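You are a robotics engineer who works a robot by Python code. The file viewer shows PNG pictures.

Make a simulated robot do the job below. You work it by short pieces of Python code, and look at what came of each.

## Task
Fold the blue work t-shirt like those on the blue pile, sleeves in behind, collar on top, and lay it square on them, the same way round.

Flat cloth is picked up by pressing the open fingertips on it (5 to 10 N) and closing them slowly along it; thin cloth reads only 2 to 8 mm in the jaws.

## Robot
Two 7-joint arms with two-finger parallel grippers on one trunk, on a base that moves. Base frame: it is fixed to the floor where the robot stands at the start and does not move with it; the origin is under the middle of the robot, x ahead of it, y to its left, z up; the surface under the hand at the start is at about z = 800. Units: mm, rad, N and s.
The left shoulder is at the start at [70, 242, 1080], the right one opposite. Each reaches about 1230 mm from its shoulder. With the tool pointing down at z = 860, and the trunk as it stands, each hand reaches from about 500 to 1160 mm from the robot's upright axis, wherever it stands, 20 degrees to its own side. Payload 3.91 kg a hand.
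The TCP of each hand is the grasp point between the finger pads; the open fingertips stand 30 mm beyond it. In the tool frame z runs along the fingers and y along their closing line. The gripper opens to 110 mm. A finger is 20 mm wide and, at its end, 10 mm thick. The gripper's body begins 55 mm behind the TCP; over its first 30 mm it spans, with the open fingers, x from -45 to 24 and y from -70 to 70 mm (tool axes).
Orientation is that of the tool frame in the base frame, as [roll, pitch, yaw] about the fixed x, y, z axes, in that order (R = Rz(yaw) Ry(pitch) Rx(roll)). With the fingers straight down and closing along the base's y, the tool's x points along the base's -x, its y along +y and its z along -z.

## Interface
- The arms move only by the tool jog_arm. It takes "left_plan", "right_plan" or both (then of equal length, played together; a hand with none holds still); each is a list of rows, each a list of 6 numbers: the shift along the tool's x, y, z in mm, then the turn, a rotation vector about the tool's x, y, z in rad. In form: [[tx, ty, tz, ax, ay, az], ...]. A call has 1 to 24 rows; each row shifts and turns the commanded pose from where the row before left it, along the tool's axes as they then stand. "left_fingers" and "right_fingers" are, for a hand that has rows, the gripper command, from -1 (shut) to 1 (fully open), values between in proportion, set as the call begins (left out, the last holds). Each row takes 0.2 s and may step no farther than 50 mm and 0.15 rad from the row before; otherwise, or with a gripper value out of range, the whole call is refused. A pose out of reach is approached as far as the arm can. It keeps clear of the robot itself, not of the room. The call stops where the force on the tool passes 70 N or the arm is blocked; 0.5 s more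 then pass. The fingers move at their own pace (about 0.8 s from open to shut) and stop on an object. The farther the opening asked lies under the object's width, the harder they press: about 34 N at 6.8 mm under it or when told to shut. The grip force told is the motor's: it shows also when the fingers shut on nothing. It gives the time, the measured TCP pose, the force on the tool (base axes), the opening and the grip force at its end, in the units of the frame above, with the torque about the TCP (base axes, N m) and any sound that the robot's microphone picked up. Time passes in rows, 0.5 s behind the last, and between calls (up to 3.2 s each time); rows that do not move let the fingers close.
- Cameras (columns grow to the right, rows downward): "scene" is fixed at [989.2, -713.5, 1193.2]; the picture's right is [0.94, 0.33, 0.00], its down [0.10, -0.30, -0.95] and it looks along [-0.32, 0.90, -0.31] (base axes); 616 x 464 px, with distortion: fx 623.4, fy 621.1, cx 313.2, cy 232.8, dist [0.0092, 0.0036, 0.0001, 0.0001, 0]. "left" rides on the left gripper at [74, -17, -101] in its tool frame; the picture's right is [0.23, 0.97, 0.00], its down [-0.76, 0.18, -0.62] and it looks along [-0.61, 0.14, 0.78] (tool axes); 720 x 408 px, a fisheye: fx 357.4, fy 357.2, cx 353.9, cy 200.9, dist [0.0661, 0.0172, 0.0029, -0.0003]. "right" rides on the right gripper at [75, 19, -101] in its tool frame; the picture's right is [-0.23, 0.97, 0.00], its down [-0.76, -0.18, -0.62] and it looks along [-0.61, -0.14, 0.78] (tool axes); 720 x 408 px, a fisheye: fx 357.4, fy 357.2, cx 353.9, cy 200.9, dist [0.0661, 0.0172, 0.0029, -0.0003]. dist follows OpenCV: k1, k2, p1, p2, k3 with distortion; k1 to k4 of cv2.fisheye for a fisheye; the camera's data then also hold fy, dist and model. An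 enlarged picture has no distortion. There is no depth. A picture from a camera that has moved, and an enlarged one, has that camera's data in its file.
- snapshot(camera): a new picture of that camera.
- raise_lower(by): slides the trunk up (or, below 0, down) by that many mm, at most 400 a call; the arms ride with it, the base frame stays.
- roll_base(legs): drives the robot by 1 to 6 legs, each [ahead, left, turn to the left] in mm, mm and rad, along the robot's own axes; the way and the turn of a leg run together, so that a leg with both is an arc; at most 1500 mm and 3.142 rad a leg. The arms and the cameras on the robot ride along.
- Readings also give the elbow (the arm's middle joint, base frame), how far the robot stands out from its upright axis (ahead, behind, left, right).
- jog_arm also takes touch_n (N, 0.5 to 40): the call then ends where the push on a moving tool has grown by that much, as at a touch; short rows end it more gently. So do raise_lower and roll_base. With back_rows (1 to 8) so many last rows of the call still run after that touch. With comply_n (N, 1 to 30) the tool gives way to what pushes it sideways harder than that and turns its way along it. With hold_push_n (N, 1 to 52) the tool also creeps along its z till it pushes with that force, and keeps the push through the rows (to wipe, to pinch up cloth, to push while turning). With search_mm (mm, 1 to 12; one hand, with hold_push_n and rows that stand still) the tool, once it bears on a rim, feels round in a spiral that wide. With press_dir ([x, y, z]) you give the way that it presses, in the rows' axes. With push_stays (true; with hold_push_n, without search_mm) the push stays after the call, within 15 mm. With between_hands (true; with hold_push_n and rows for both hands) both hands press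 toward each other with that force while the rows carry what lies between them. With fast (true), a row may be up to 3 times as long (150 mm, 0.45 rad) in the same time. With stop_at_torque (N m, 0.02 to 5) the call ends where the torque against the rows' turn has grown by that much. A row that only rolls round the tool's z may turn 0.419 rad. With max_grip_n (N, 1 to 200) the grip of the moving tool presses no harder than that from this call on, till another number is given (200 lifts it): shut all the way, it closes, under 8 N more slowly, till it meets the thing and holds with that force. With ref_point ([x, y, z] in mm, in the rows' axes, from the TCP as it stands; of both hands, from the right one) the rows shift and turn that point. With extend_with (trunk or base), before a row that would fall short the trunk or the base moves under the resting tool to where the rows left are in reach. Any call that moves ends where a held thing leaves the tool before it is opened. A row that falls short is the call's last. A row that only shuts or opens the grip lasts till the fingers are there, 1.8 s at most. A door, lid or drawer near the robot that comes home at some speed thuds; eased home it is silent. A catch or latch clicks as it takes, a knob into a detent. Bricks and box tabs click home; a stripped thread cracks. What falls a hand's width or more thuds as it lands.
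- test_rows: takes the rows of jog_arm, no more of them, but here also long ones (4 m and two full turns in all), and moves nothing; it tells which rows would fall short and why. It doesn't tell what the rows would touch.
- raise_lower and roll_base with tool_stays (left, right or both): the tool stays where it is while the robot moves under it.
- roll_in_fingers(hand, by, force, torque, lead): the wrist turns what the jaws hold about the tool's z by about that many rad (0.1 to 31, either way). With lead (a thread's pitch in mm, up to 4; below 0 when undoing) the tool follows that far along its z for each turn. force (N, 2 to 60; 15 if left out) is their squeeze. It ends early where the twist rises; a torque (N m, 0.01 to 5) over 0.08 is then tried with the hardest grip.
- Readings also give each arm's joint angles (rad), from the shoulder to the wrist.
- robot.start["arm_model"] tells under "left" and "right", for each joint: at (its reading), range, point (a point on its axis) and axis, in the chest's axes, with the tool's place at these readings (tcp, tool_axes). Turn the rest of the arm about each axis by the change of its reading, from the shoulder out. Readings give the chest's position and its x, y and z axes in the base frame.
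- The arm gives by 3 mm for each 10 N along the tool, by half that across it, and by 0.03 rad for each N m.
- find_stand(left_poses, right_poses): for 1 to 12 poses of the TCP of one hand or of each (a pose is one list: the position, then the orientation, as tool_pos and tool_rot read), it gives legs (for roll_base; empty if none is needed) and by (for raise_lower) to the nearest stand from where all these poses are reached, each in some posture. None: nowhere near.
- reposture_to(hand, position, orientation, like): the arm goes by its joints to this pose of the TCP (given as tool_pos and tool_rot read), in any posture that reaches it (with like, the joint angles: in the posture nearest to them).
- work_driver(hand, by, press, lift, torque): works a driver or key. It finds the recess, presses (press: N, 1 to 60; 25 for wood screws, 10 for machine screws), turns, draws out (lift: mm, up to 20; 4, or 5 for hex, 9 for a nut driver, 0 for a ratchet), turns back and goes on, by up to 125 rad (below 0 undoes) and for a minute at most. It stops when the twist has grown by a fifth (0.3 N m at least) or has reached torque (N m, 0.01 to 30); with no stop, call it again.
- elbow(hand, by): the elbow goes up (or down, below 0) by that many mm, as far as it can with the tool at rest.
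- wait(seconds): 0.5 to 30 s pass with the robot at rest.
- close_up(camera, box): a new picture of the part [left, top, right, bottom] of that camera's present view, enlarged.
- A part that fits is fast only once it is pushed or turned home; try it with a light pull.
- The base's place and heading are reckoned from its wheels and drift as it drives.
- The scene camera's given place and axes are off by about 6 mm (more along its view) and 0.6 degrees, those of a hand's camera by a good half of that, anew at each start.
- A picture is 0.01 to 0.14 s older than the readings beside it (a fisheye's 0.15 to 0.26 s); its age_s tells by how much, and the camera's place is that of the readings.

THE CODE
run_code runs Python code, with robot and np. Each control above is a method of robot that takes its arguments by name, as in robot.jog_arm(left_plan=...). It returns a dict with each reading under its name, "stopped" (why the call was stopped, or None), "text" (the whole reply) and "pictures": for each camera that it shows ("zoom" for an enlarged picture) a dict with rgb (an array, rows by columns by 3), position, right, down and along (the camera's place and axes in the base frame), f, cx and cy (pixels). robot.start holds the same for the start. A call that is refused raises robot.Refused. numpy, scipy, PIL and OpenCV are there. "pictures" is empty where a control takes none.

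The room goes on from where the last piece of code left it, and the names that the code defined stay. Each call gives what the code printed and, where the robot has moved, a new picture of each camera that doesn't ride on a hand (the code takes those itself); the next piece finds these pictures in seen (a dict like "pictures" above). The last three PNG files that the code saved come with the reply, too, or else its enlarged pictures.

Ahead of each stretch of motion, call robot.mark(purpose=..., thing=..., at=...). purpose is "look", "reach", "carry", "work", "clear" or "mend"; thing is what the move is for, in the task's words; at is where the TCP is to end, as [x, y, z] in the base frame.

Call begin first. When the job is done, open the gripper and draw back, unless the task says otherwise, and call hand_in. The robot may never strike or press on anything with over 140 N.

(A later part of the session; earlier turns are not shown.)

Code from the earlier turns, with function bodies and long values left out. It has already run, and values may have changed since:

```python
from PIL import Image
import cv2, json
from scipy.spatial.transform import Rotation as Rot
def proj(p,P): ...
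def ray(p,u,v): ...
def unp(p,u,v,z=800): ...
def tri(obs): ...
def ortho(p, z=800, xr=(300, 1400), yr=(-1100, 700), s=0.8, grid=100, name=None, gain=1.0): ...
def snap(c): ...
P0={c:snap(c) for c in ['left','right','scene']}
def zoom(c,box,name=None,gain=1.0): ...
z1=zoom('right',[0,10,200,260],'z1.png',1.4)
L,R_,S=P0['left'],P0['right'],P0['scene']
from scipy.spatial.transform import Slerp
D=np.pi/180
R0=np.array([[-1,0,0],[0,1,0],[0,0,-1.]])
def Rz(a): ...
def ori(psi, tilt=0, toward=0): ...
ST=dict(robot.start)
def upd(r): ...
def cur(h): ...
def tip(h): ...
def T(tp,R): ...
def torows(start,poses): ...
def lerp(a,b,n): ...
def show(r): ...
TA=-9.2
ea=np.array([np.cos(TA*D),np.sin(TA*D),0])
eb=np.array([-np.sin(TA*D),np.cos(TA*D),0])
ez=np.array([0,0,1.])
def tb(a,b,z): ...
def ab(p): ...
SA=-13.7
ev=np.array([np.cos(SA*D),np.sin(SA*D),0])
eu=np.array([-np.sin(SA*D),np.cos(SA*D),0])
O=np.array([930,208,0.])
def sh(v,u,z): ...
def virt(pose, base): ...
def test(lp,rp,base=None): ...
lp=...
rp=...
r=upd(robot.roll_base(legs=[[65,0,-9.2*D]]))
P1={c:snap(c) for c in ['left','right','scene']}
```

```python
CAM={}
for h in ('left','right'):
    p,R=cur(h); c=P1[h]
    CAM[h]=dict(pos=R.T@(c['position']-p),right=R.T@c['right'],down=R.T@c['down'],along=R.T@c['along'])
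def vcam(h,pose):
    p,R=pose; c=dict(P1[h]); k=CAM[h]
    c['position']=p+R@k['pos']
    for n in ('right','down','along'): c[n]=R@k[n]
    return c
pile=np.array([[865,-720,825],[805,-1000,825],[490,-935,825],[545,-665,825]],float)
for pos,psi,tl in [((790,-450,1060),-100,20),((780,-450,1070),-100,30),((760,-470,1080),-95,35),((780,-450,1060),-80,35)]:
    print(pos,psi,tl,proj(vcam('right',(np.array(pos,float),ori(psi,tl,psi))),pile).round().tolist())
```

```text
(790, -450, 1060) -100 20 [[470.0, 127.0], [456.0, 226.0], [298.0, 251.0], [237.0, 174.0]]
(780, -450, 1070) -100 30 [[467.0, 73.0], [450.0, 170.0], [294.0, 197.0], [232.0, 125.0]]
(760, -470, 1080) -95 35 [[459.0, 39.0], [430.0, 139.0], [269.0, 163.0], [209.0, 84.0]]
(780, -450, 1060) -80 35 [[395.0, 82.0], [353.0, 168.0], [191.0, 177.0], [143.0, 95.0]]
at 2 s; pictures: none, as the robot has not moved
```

```python
def fing(w): return float(np.clip(w/55-1,-1,1))
def ease(a,b,n):
    s=Slerp([0,1],Rot.from_matrix([a[1],b[1]]))
    t=np.arange(1,n+1)/n; t=0.5*t+0.5*(3*t*t-2*t**3)
    return [(a[0]+(b[0]-a[0])*x,s(x).as_matrix()) for x in t]
def go(lp=None,rp=None,lf=None,rf=None,check=True,**kw):
    a={}
    if lp is not None:
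        a['left_plan']=torows(cur('left'),lp)
    if rp is not None:
        a['right_plan']=torows(cur('right'),rp)
    if check:
        t=robot.test_rows(**a)
        if 'every row is in reach' not in t['text']:
            print('NOT MOVED:',t['text']); raise RuntimeError('reach')
    if lf is not None: a['left_fingers']=fing(lf)
    if rf is not None: a['right_fingers']=fing(rf)
    r=upd(robot.jog_arm(**a,**kw)); show(r); return r
robot.mark(purpose="reach",thing="blue work t-shirt",at=[1057,128,830])
lp=ease(cur('left'),(np.array([1010,60,990.]),ori(76)),16)
rp=ease(cur('right'),(np.array([785,-450,1060.]),ori(-100,27,-100)),16)
r=go(lp,rp,lf=110,rf=110)
P2={c:snap(c) for c in ['left','right']}
def save2(p,name,g=1.0): Image.fromarray(np.clip(p['rgb']*float(g),0,255).astype(np.uint8)).resize((p['rgb'].shape[1]*2,p['rgb'].shape[0]*2),Image.LANCZOS).save(name)
save2(P2['left'],'left.png');save2(P2['right'],'right.png')
```

```text
t 5.9 stopped: None
  left tip [1009.2   59.8  960.4] F [0.0, 0.5, 0.3] w 109.9 gf 0.0 q [1.676, 0.62, -1.527, 1.382, -1.513, 1.682, -0.89] el [668.0, 435.0, 1129.0]
  right tip [ 781.4 -463.1 1034.8] F [0.4, 1.8, -1.2] w 109.9 gf 0.1 q [2.115, 0.794, -2.004, 1.773, -1.518, 1.836, -0.696] el [389.0, -666.0, 1275.0]
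at 6 s; pictures: scene, left.png, right.png
```

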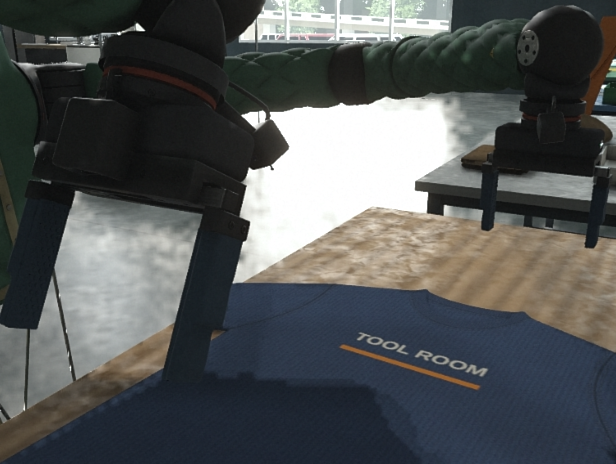

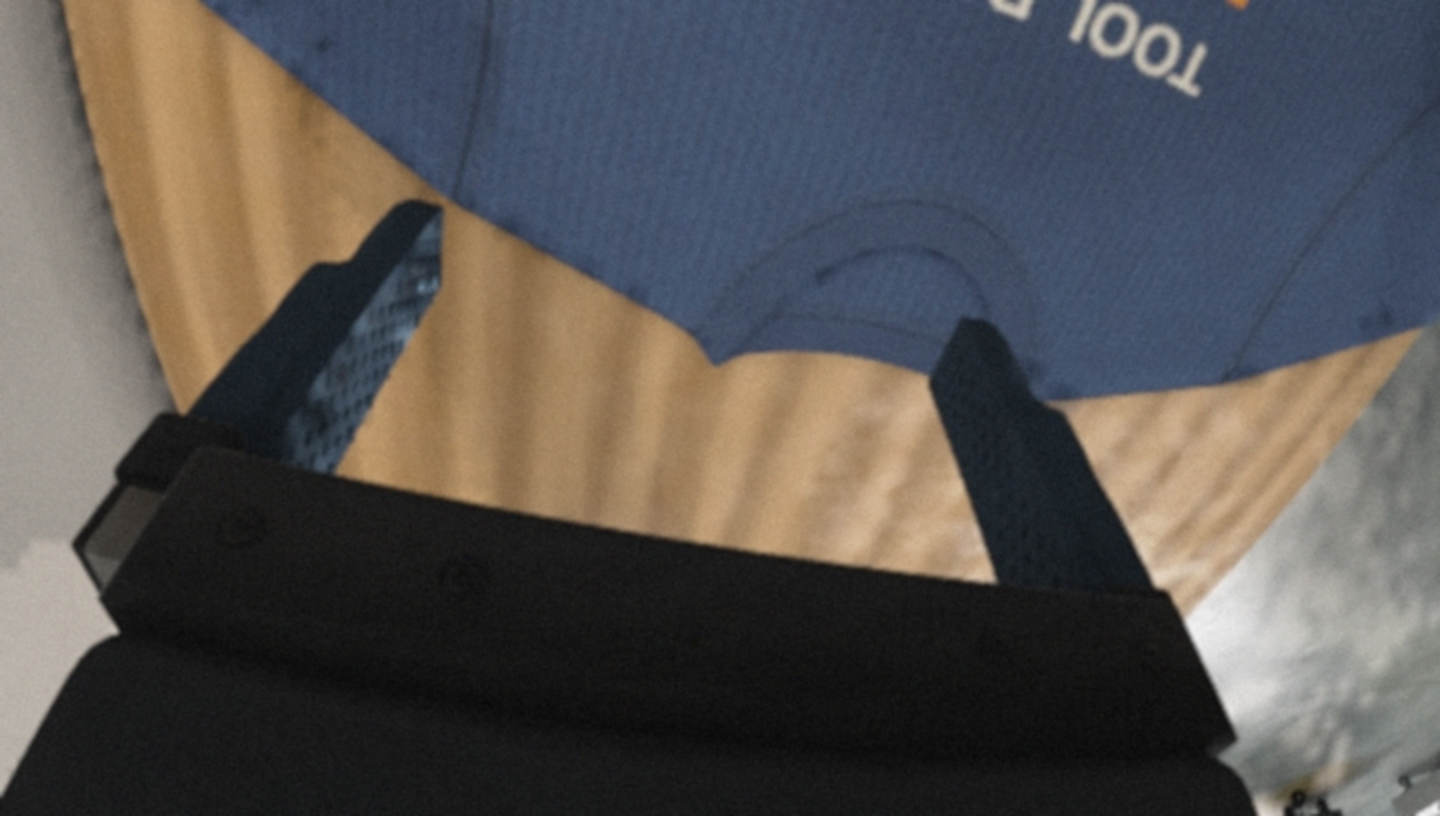

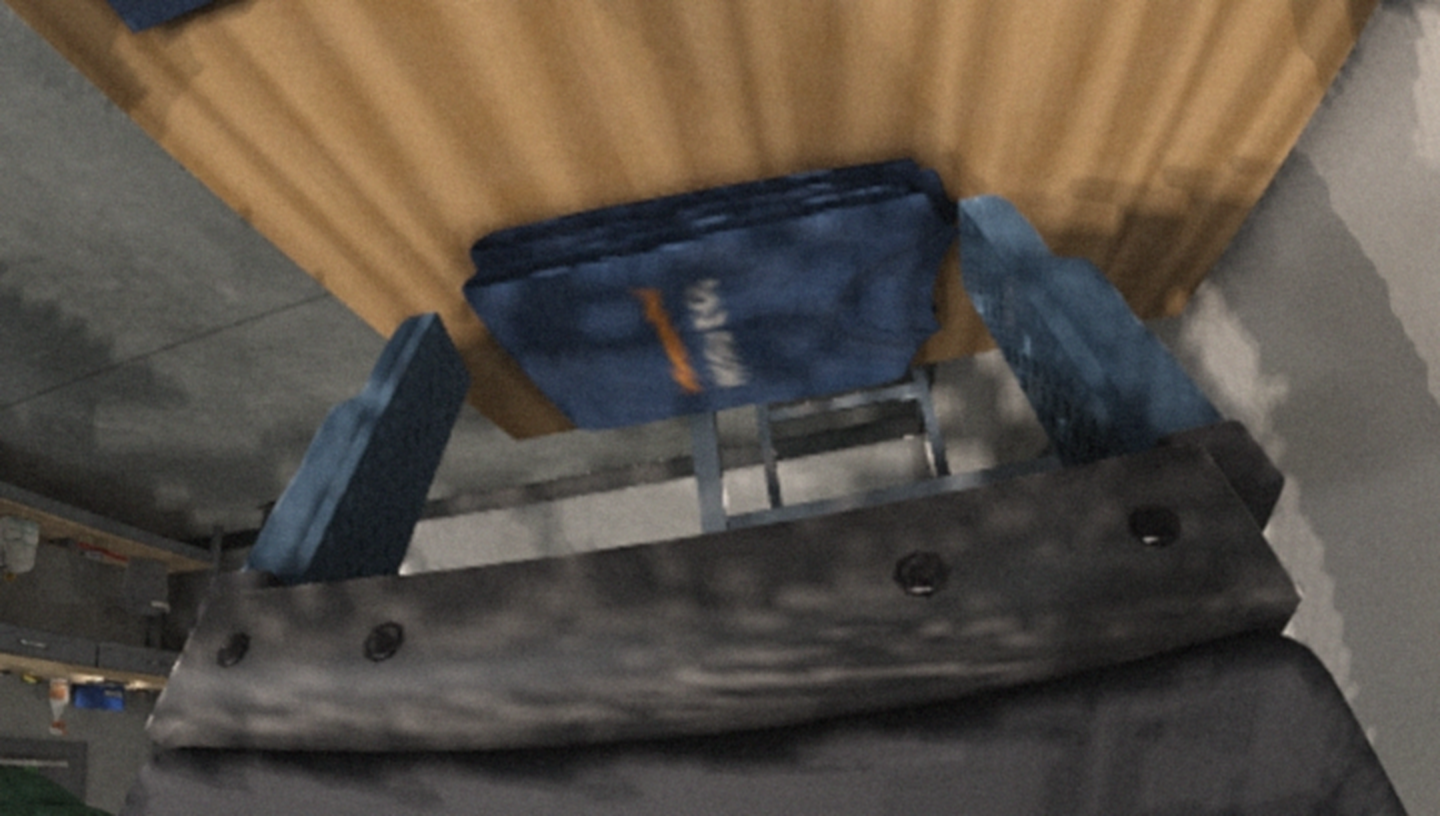

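```python
zp=zoom('right',[220,55,500,235],'z1.png',1.6)
def orthoF(p,O_,e1,e2,z,r1,r2,s=1.5,grid=50,name=None,gain=1.0):
    # e1 up, e2 left
    W=int((r2[1]-r2[0])*s);H=int((r1[1]-r1[0])*s)
    B,A=np.meshgrid(r2[1]-np.arange(W)/s,r1[1]-np.arange(H)/s)
    P=np.asarray(O_,float)*[1,1,0]+A[...,None]*e1+B[...,None]*e2+z*ez
    uv=proj(p,P).astype(np.float32)
    im=cv2.remap(p['rgb'],uv[...,0],uv[...,1],cv2.INTER_CUBIC)
    im=np.clip(im.astype(float)*gain,0,255).astype(np.uint8)
    if grid:
        ov=im.copy()
        for x in range(int(np.ceil(r1[0]/grid)*grid),r1[1]+1,grid):
            r=int(round((r1[1]-x)*s));cv2.line(ov,(0,r),(W,r),(255,255,0),1)
            for q in (im,ov): cv2.putText(q,str(x),(2,r-2),0,0.4,(255,255,255),1)
        for y in range(int(np.ceil(r2[0]/grid)*grid),r2[1]+1,grid):
            c=int(round((r2[1]-y)*s));cv2.line(ov,(c,0),(c,H),(255,255,0),1)
            for q in (im,ov): cv2.putText(q,str(y),(c+2,12),0,0.4,(255,255,255),1)
        im=cv2.addWeighted(im,0.75,ov,0.25,0)
    if name: Image.fromarray(im).save(name)
    return im
Z3=np.zeros(3)
orthoF(zp,Z3,ea,eb,830,(550,1100),(-950,-450),s=1.6,name='a.png',gain=1.6)
orthoF(P2['left'],O,ev,eu,799,(-400,450),(-300,100),s=1.2,name='b.png',gain=1.4)
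```

```text
at 6 s; pictures: z1.png, a.png, b.png
```

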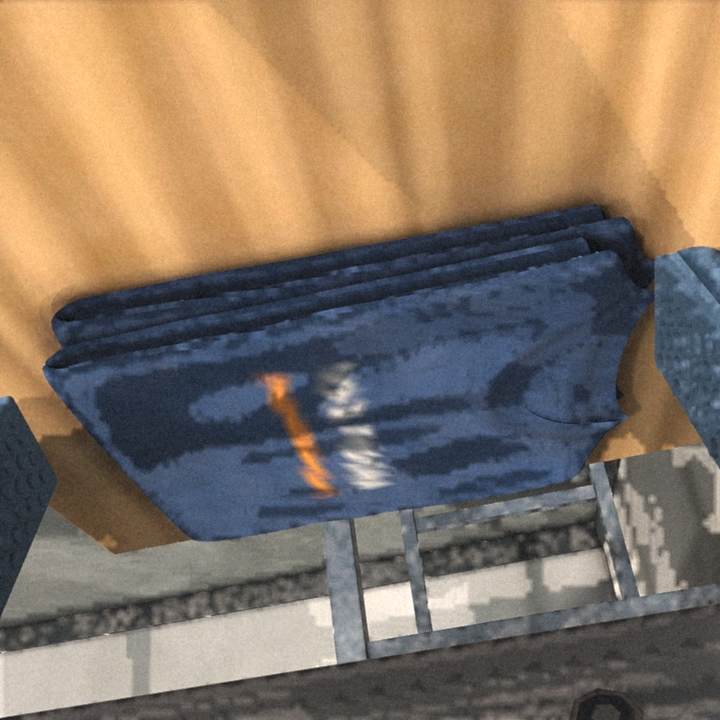

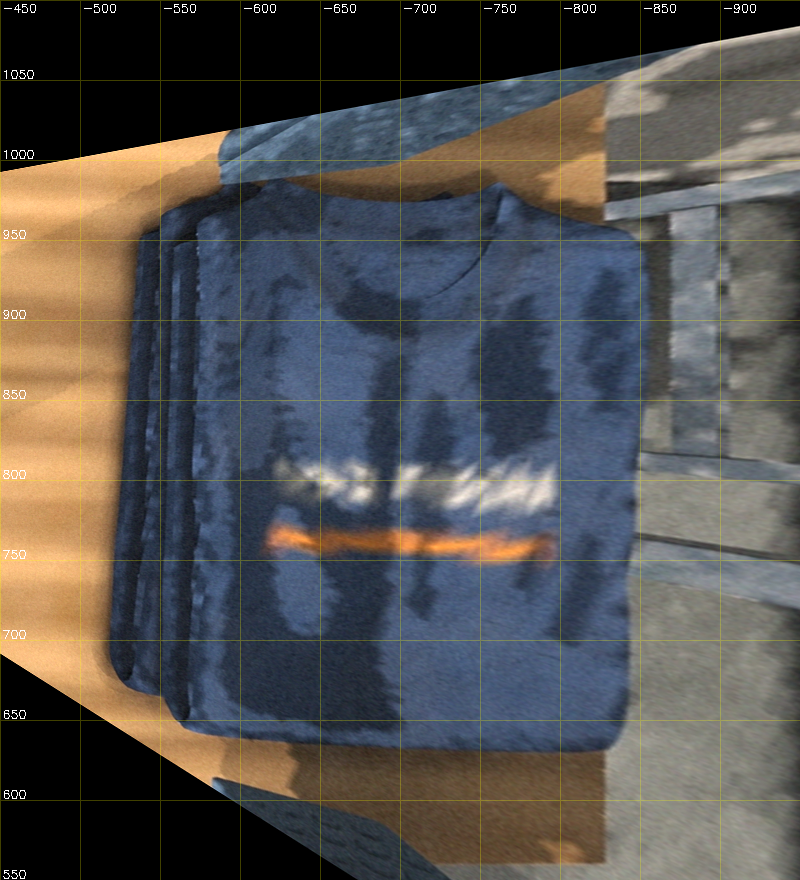

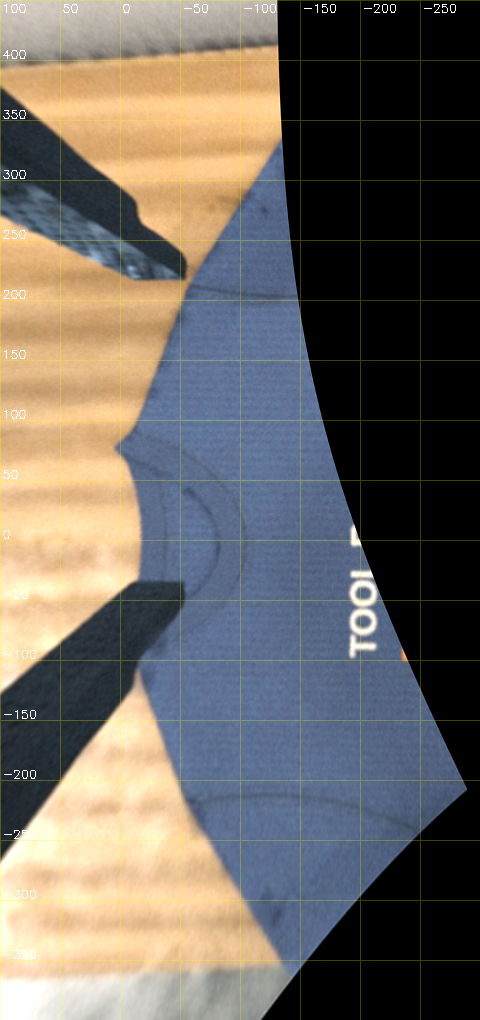

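```python
print('neck R',tri([(z1,203,641),(zp,625,416)]))
print('orange',tri([(z1,162,360),(zp,260,377)]))
robot.mark(purpose="reach",thing="blue work t-shirt",at=list(sh(143,-55,830).round()))
def via(a,m,b,n):
    # smooth curve from pose a to pose b, drawn toward the point m
    s=Slerp([0,1],Rot.from_matrix([a[1],b[1]]))
    t=np.arange(1,n+1)/n; t=0.4*t+0.6*(3*t*t-2*t**3)
    return [((1-x)**2*a[0]+2*x*(1-x)*np.array(m,float)+x*x*b[0],s(min(1,x*1.15)).as_matrix()) for x in t]
gl=T(sh(143,-55,815),ori(SA+90)); gr=T(sh(143,-680,815),ori(SA-90))
r=go(via(cur('left'),gl[0]+[0,0,90],gl,12),via(cur('right'),gr[0]+[0,0,120],gr,12),lf=50,rf=50)
P3={c:snap(c) for c in ['left','right']}
save2(P3['left'],'left.png',1.3);save2(P3['right'],'right.png',1.3)
```

```text
neck R (array([ 853.08560349, -952.2499568 ,  812.01364275]), [array([ 6.3, -4.2]), array([2.1, 5.3])])
orange (array([ 660.41006765, -706.91236028,  853.09092639]), [array([10.4, -3. ]), array([2. , 7.1])])
t 9.4 stopped: None
  left tip [1056.   120.4  816.6] F [0.2, 0.0, -0.2] w 50.2 gf 0.1 q [1.534, 0.648, -1.569, 1.274, -1.599, 1.536, -1.028] el [665.0, 448.0, 1063.0]
  right tip [ 907.6 -485.6  814.6] F [0.4, 1.5, 0.2] w 50.5 gf 0.0 q [1.751, 0.784, -1.92, 1.438, -1.421, 1.36, -0.867] el [440.0, -669.0, 1140.0]
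at 9 s; pictures: scene, left.png, right.png
```

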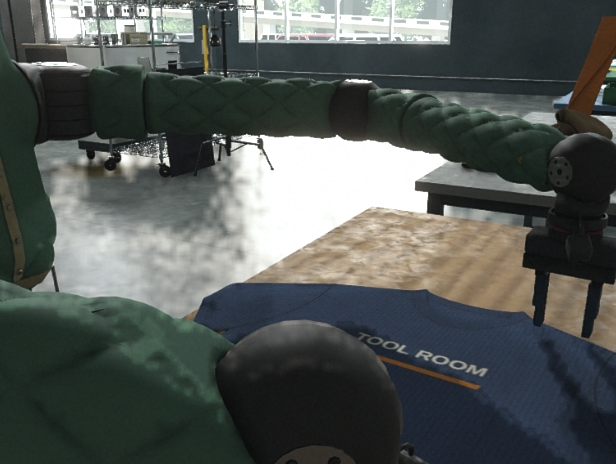

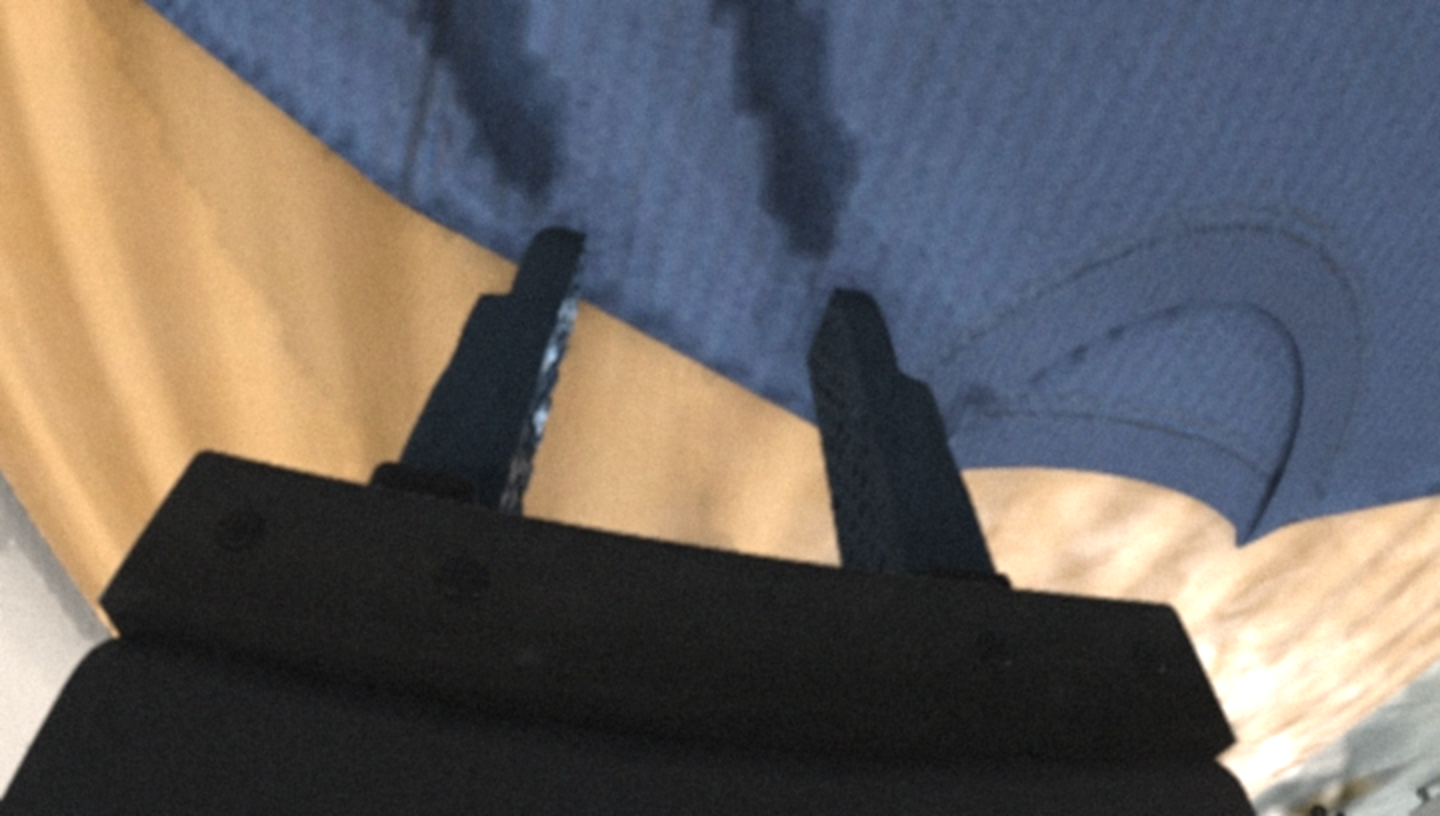

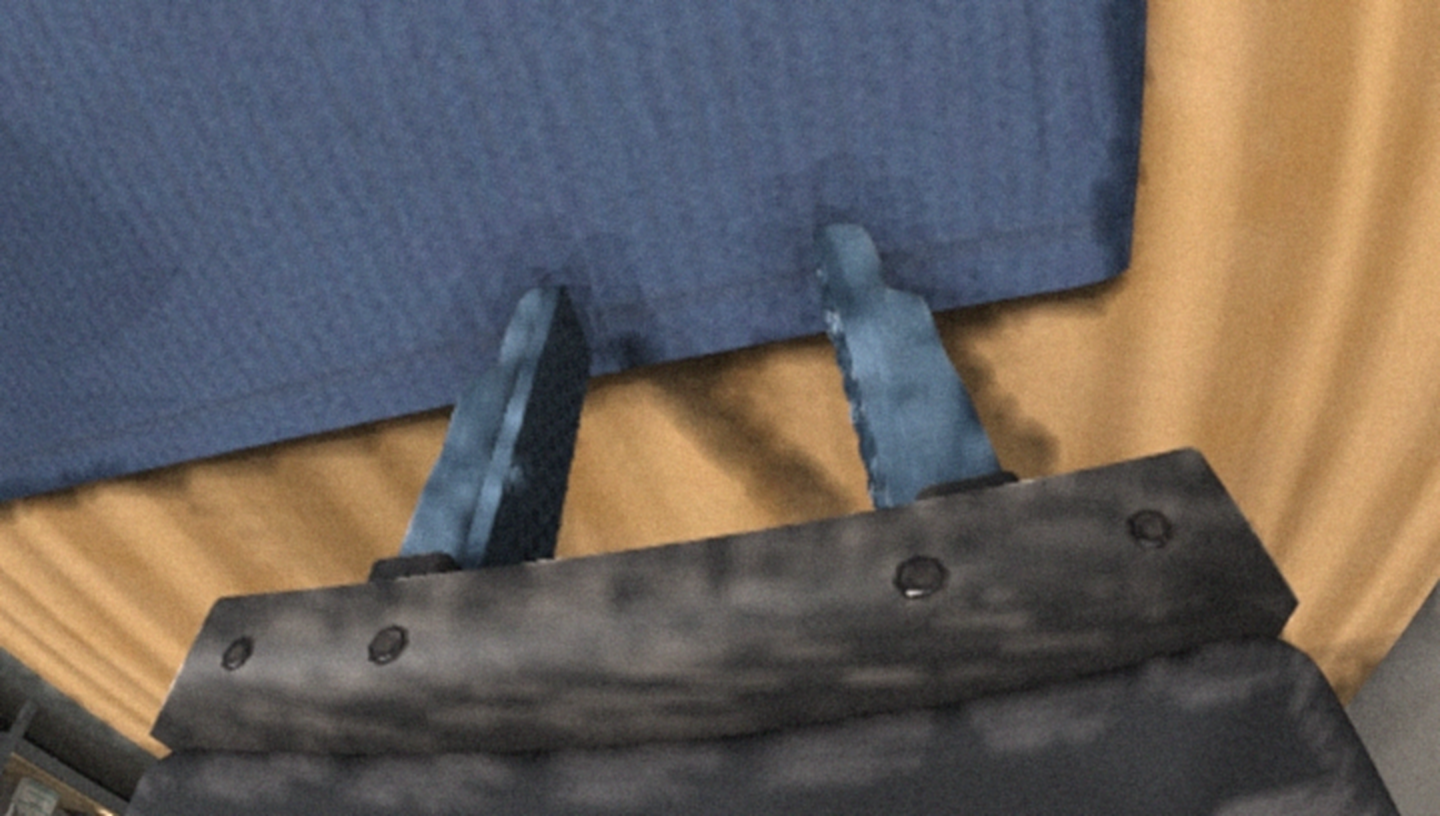

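```python
def vu(p): return np.round([(p-O)@ev,(p-O)@eu],1)
for z in (799,803):
    print(z,'hem corner',vu(unp(P3['right'],1128/2,270/2,z)),'hem',vu(unp(P3['right'],700/2,358/2,z)),vu(unp(P3['right'],100/2,480/2,z)),'side',vu(unp(P3['right'],1146/2,4/2,z)))
    print(z,'shoulder',vu(unp(P3['left'],700/2,365/2,z)),vu(unp(P3['left'],405/2,205/2,z)),'neck',vu(unp(P3['left'],1242/2,547/2,z)))
print(vu(tip('left')),vu(tip('right')))
print(tri([(P3['right'],1128/2,270/2),(P0['right'],466/2,508/2)]))
print(tri([(P3['left'],405/2,205/2),(P2['left'],456/2,202/2)]))
```

```text
799 hem corner [ 248.7 -701. ] hem [ 137.4 -703.9] [ -86.2 -702.8] side [ 249.  -635.7]
799 shoulder [136.7 -24.8] [213.2 -54.2] neck [-88.    9.6]
803 hem corner [ 246.4 -698.4] hem [ 138.  -701.2] [ -79.4 -700.2] side [ 246.7 -634.9]
803 shoulder [137.3 -27.6] [211.7 -56.2] neck [-81.3   5.9]
[143.1 -55.3] [ 142.6 -679.2]
(array([1011.42422252, -543.77622735,  787.49660121]), [array([2.2, 3.5]), array([ 1. , -0.8])])
(array([1103.13185954,   85.45089025,  844.46037043]), [array([-1.6, -2.9]), array([0.7, 1.2])])
at 9 s; pictures: none, as the robot has not moved
```

```python
robot.mark(purpose="reach",thing="blue work t-shirt",at=list(sh(143,-55,828).round()))
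z6=[0.]*6
r=upd(robot.jog_arm(left_plan=[[0,0,4,0,0,0]]*2+[z6]*6,right_plan=[[0,0,3,0,0,0]]*2+[z6]*6,hold_push_n=7)); show(r); print(r['text'][:400])
```

```text
t 11.2 stopped: None
  left tip [1055.9  120.6  802.6] F [-0.3, 0.4, 7.7] w 50.2 gf 0.1 q [1.518, 0.644, -1.571, 1.265, -1.606, 1.522, -1.033] el [665.0, 446.0, 1055.0]
  right tip [ 907.9 -485.7  802.6] F [0.1, 1.3, 8.1] w 50.5 gf 0.0 q [1.733, 0.778, -1.92, 1.429, -1.428, 1.346, -0.871] el [443.0, -668.0, 1133.0]
time_s: 11.2
left_tool_pos: [1055.9, 120.6, 832.6]
left_tool_rot: [3.14, 0.0, -1.812]
left_force: [-0.3, 0.4, 7.7]
left_mean force: [0.02, -0.06, 6.32]
left_wrist_torque: [-0.09, 0.09, 0.0]
left_gripper_width: 50.2
left_gripper_force: 0.1
left_joint angles: [1.518, 0.644, -1.571, 1.265, -1.606, 1.522, -1.033]
left_elbow: [665.0, 446.0, 1055.0]
right_tool_pos: [907.8, -485.7, 832.6]
right_tool_rot:
at 11 s; pictures: scene
```

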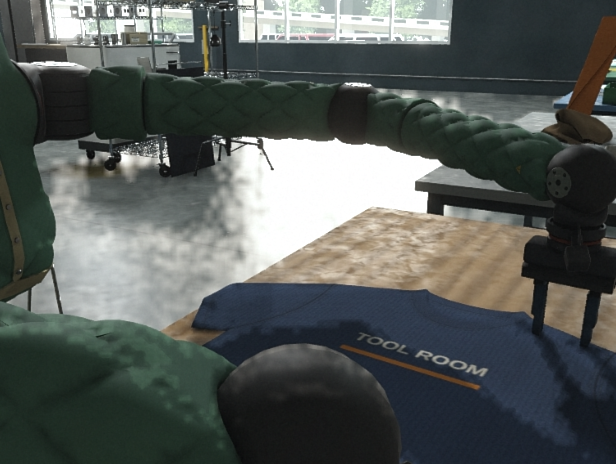

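```python
r=upd(robot.jog_arm(left_plan=[z6]*8,right_plan=[z6]*8,left_fingers=-1,right_fingers=-1,hold_push_n=7,max_grip_n=30)); show(r)
P4={c:snap(c) for c in ['left','right']}
save2(P4['left'],'left.png',1.3);save2(P4['right'],'right.png',1.3)
```

```text
t 14.4 stopped: None
  left tip [1056.   120.4  802.7] F [0.1, -0.1, 6.8] w 3.2 gf 34.6 q [1.518, 0.644, -1.571, 1.267, -1.606, 1.52, -1.031] el [665.0, 447.0, 1055.0]
  right tip [ 908.4 -485.7  802.8] F [2.4, 2.0, 6.9] w 3.5 gf 33.9 q [1.733, 0.78, -1.918, 1.429, -1.426, 1.344, -0.871] el [442.0, -668.0, 1133.0]
at 14 s; pictures: scene, left.png, right.png
```

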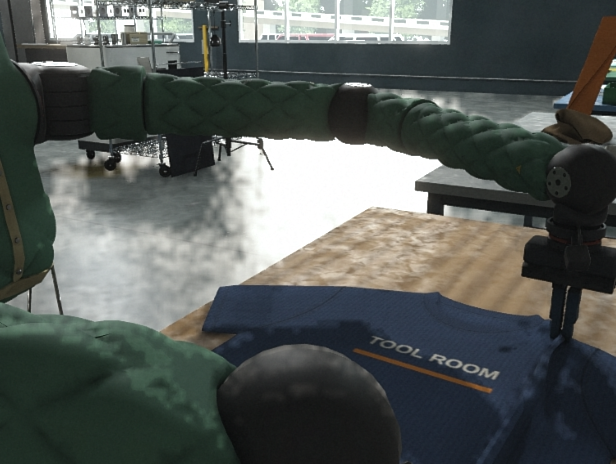

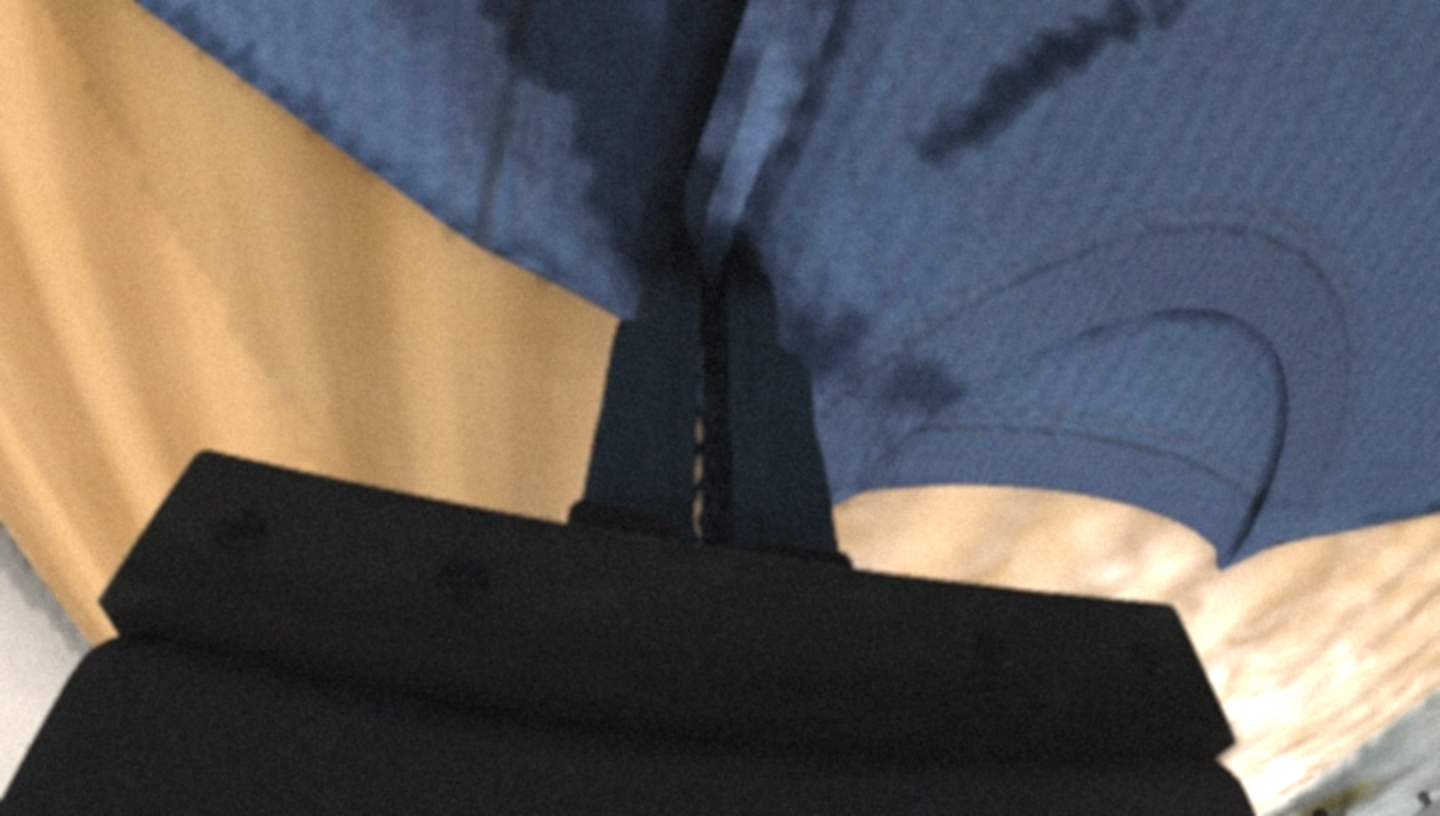

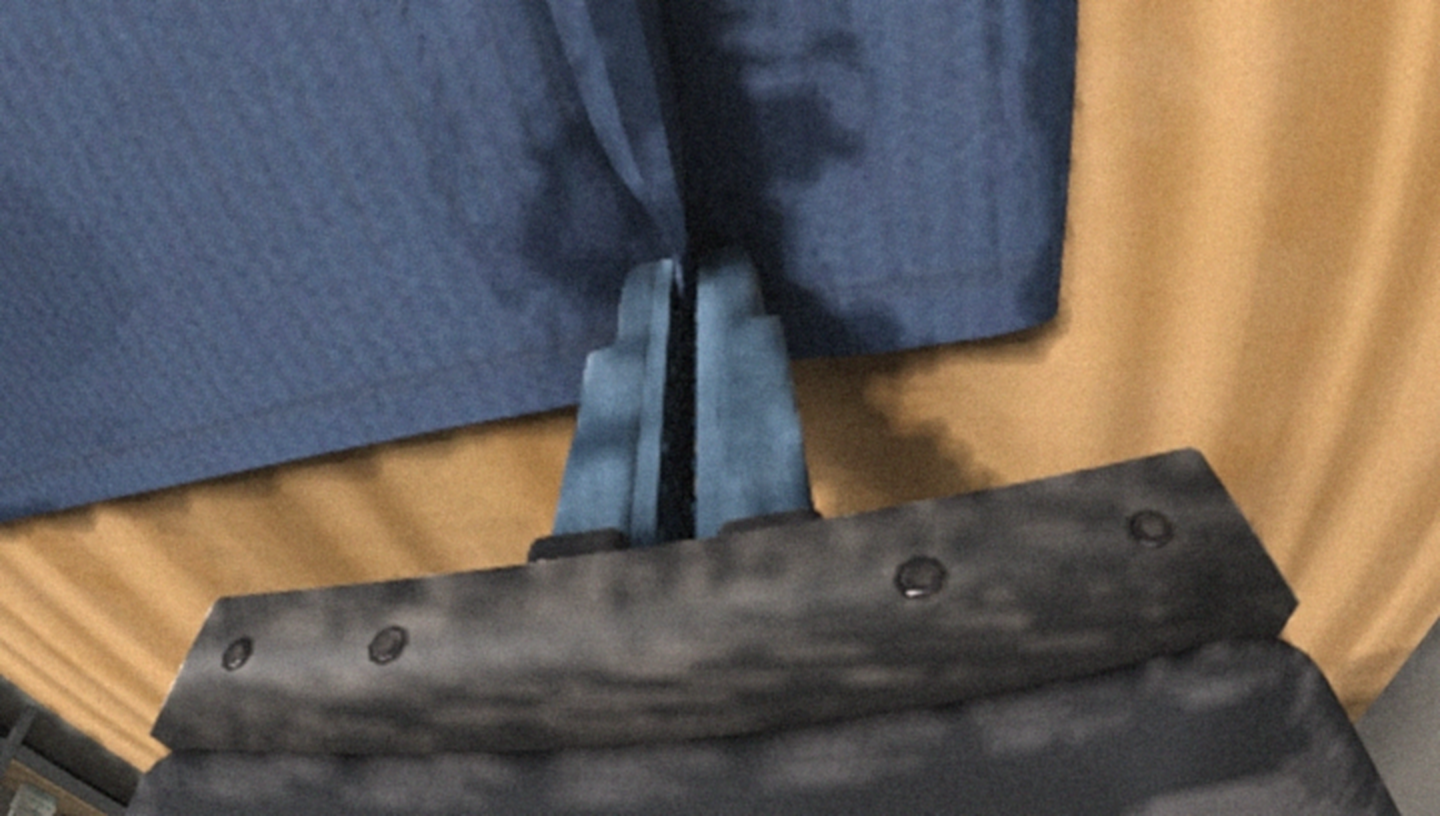

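```python
print(ab(tip('left')),ab(tip('right')),np.linalg.norm(tip('left')-tip('right')))
SEP=626
def pair(a,b,z,hd,tilt,sep=None):
    sep=SEP if sep is None else sep
    c=tb(a,b,z); e=np.array([-np.sin(hd*D),np.cos(hd*D),0])
    return T(c+e*sep/2,ori(hd+90,tilt,hd)),T(c-e*sep/2,ori(hd-90,tilt,hd))
robot.mark(purpose="work",thing="blue work t-shirt",at=list(pair(1050,-23,1100,TA,25)[0][0].round()))
n=14; t=np.arange(1,n+1)/n; t=0.4*t+0.6*(3*t*t-2*t**3)
ps=[pair(998.6+51*x**2,-23,803+297*x,SA+(TA-SA)*x,25*x*x) for x in t]
r=go([p[0] for p in ps],[p[1] for p in ps])
P5={c:snap(c) for c in ['left','right']}
save2(P5['left'],'left.png',1.3);save2(P5['right'],'right.png',1.3)
```

```text
[1023.16310188  287.72321706] [ 974.40560414 -334.18983628] 623.821408420105
t 17.7 stopped: None
  left tip [1081.7  117.9 1095.6] F [-0.4, -0.5, -0.8] w 3.2 gf 34.3 q [1.778, 0.712, -1.466, 1.408, -1.738, 1.487, -0.88] el [639.0, 481.0, 1172.0]
  right tip [ 983.1 -498.5 1095.6] F [0.9, 1.9, -0.9] w 3.5 gf 34.7 q [1.995, 0.777, -1.815, 1.398, -1.548, 1.316, -0.946] el [416.0, -661.0, 1240.0]
at 18 s; pictures: scene, left.png, right.png
```

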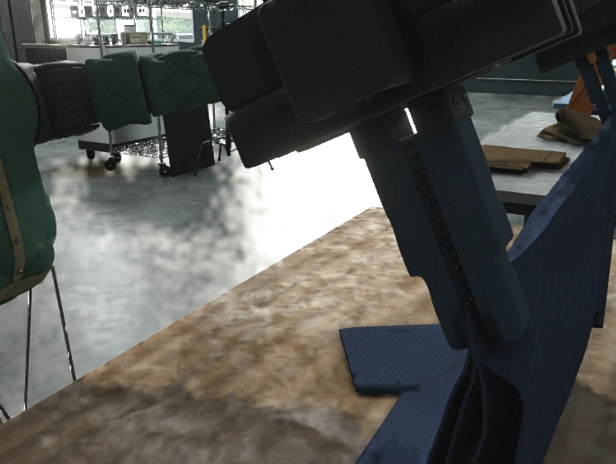

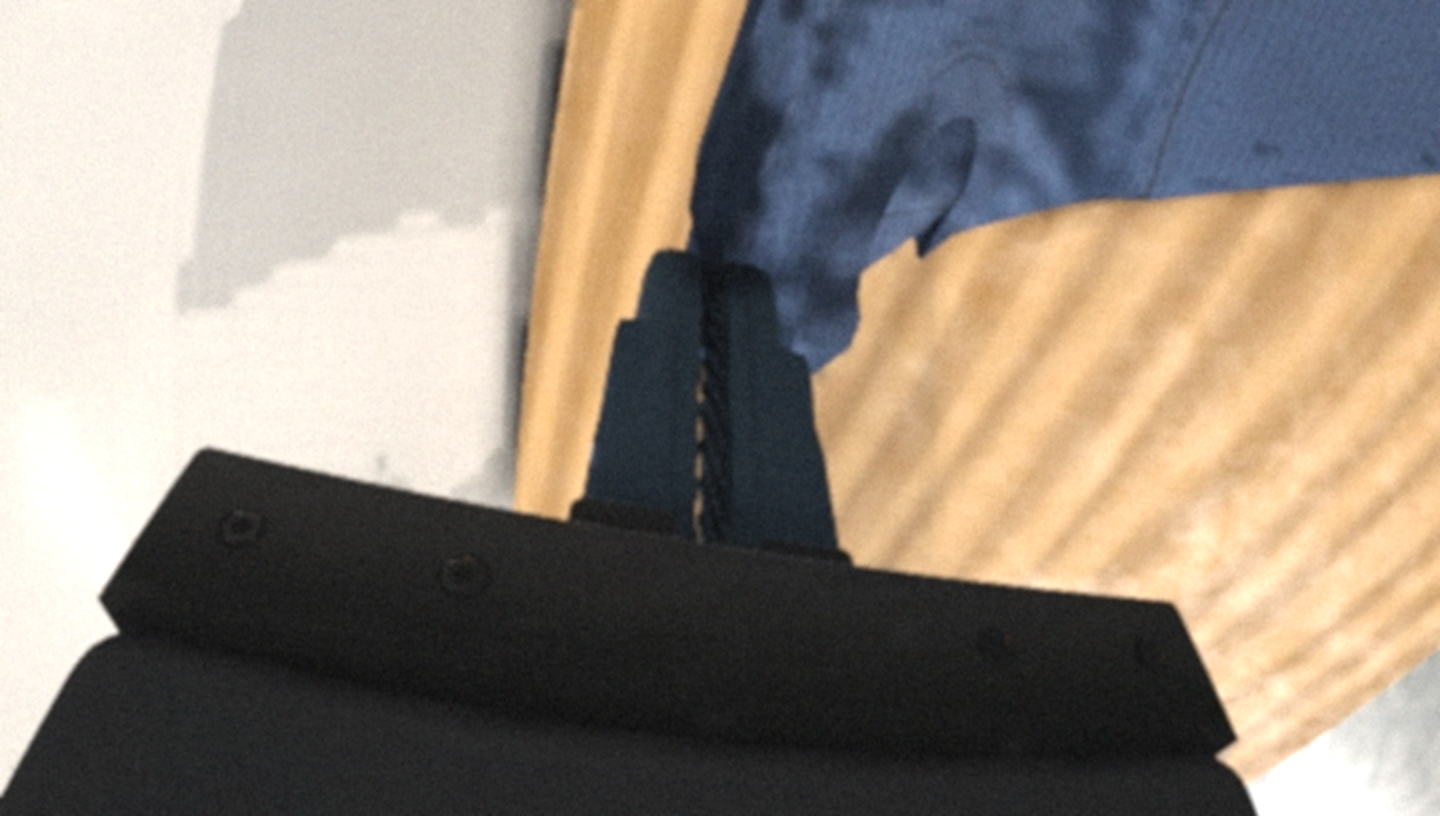

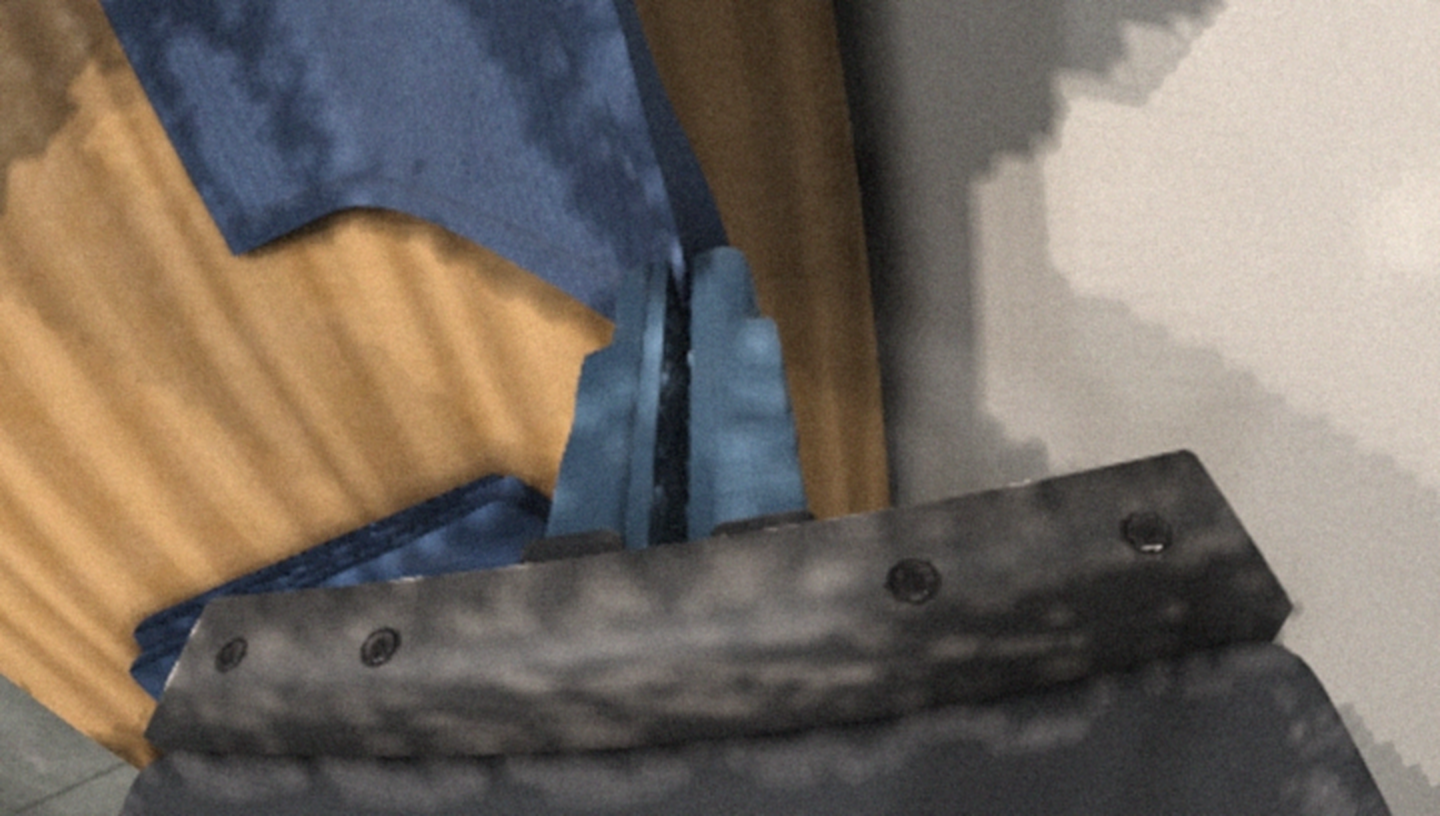

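```python
robot.mark(purpose="work",thing="blue work t-shirt",at=list(pair(1215,-23,1340,TA,50)[0][0].round()))
n=16; t=np.arange(1,n+1)/n; t=0.4*t+0.6*(3*t*t-2*t**3)
ps=[pair(1050+165*x,-23,1100+240*x,TA,25+25*x) for x in t]
r=go([p[0] for p in ps],[p[1] for p in ps])
P6={c:snap(c) for c in ['left','right']}
save2(P6['left'],'left.png',1.3);save2(P6['right'],'right.png',1.3)
```

```text
t 21.7 stopped: None
  left tip [1246.3   91.1 1339.9] F [-0.1, -0.7, -0.8] w 3.2 gf 34.1 q [1.939, 0.41, -1.395, 0.792, -1.883, 1.216, -1.187] el [667.0, 332.0, 1270.0]
  right tip [1147.6 -527.6 1339.8] F [1.1, 2.0, -1.2] w 3.5 gf 34.1 q [2.047, 0.473, -1.686, 0.766, -1.613, 1.11, -1.244] el [503.0, -534.0, 1305.0]
at 22 s; pictures: scene, left.png, right.png
```

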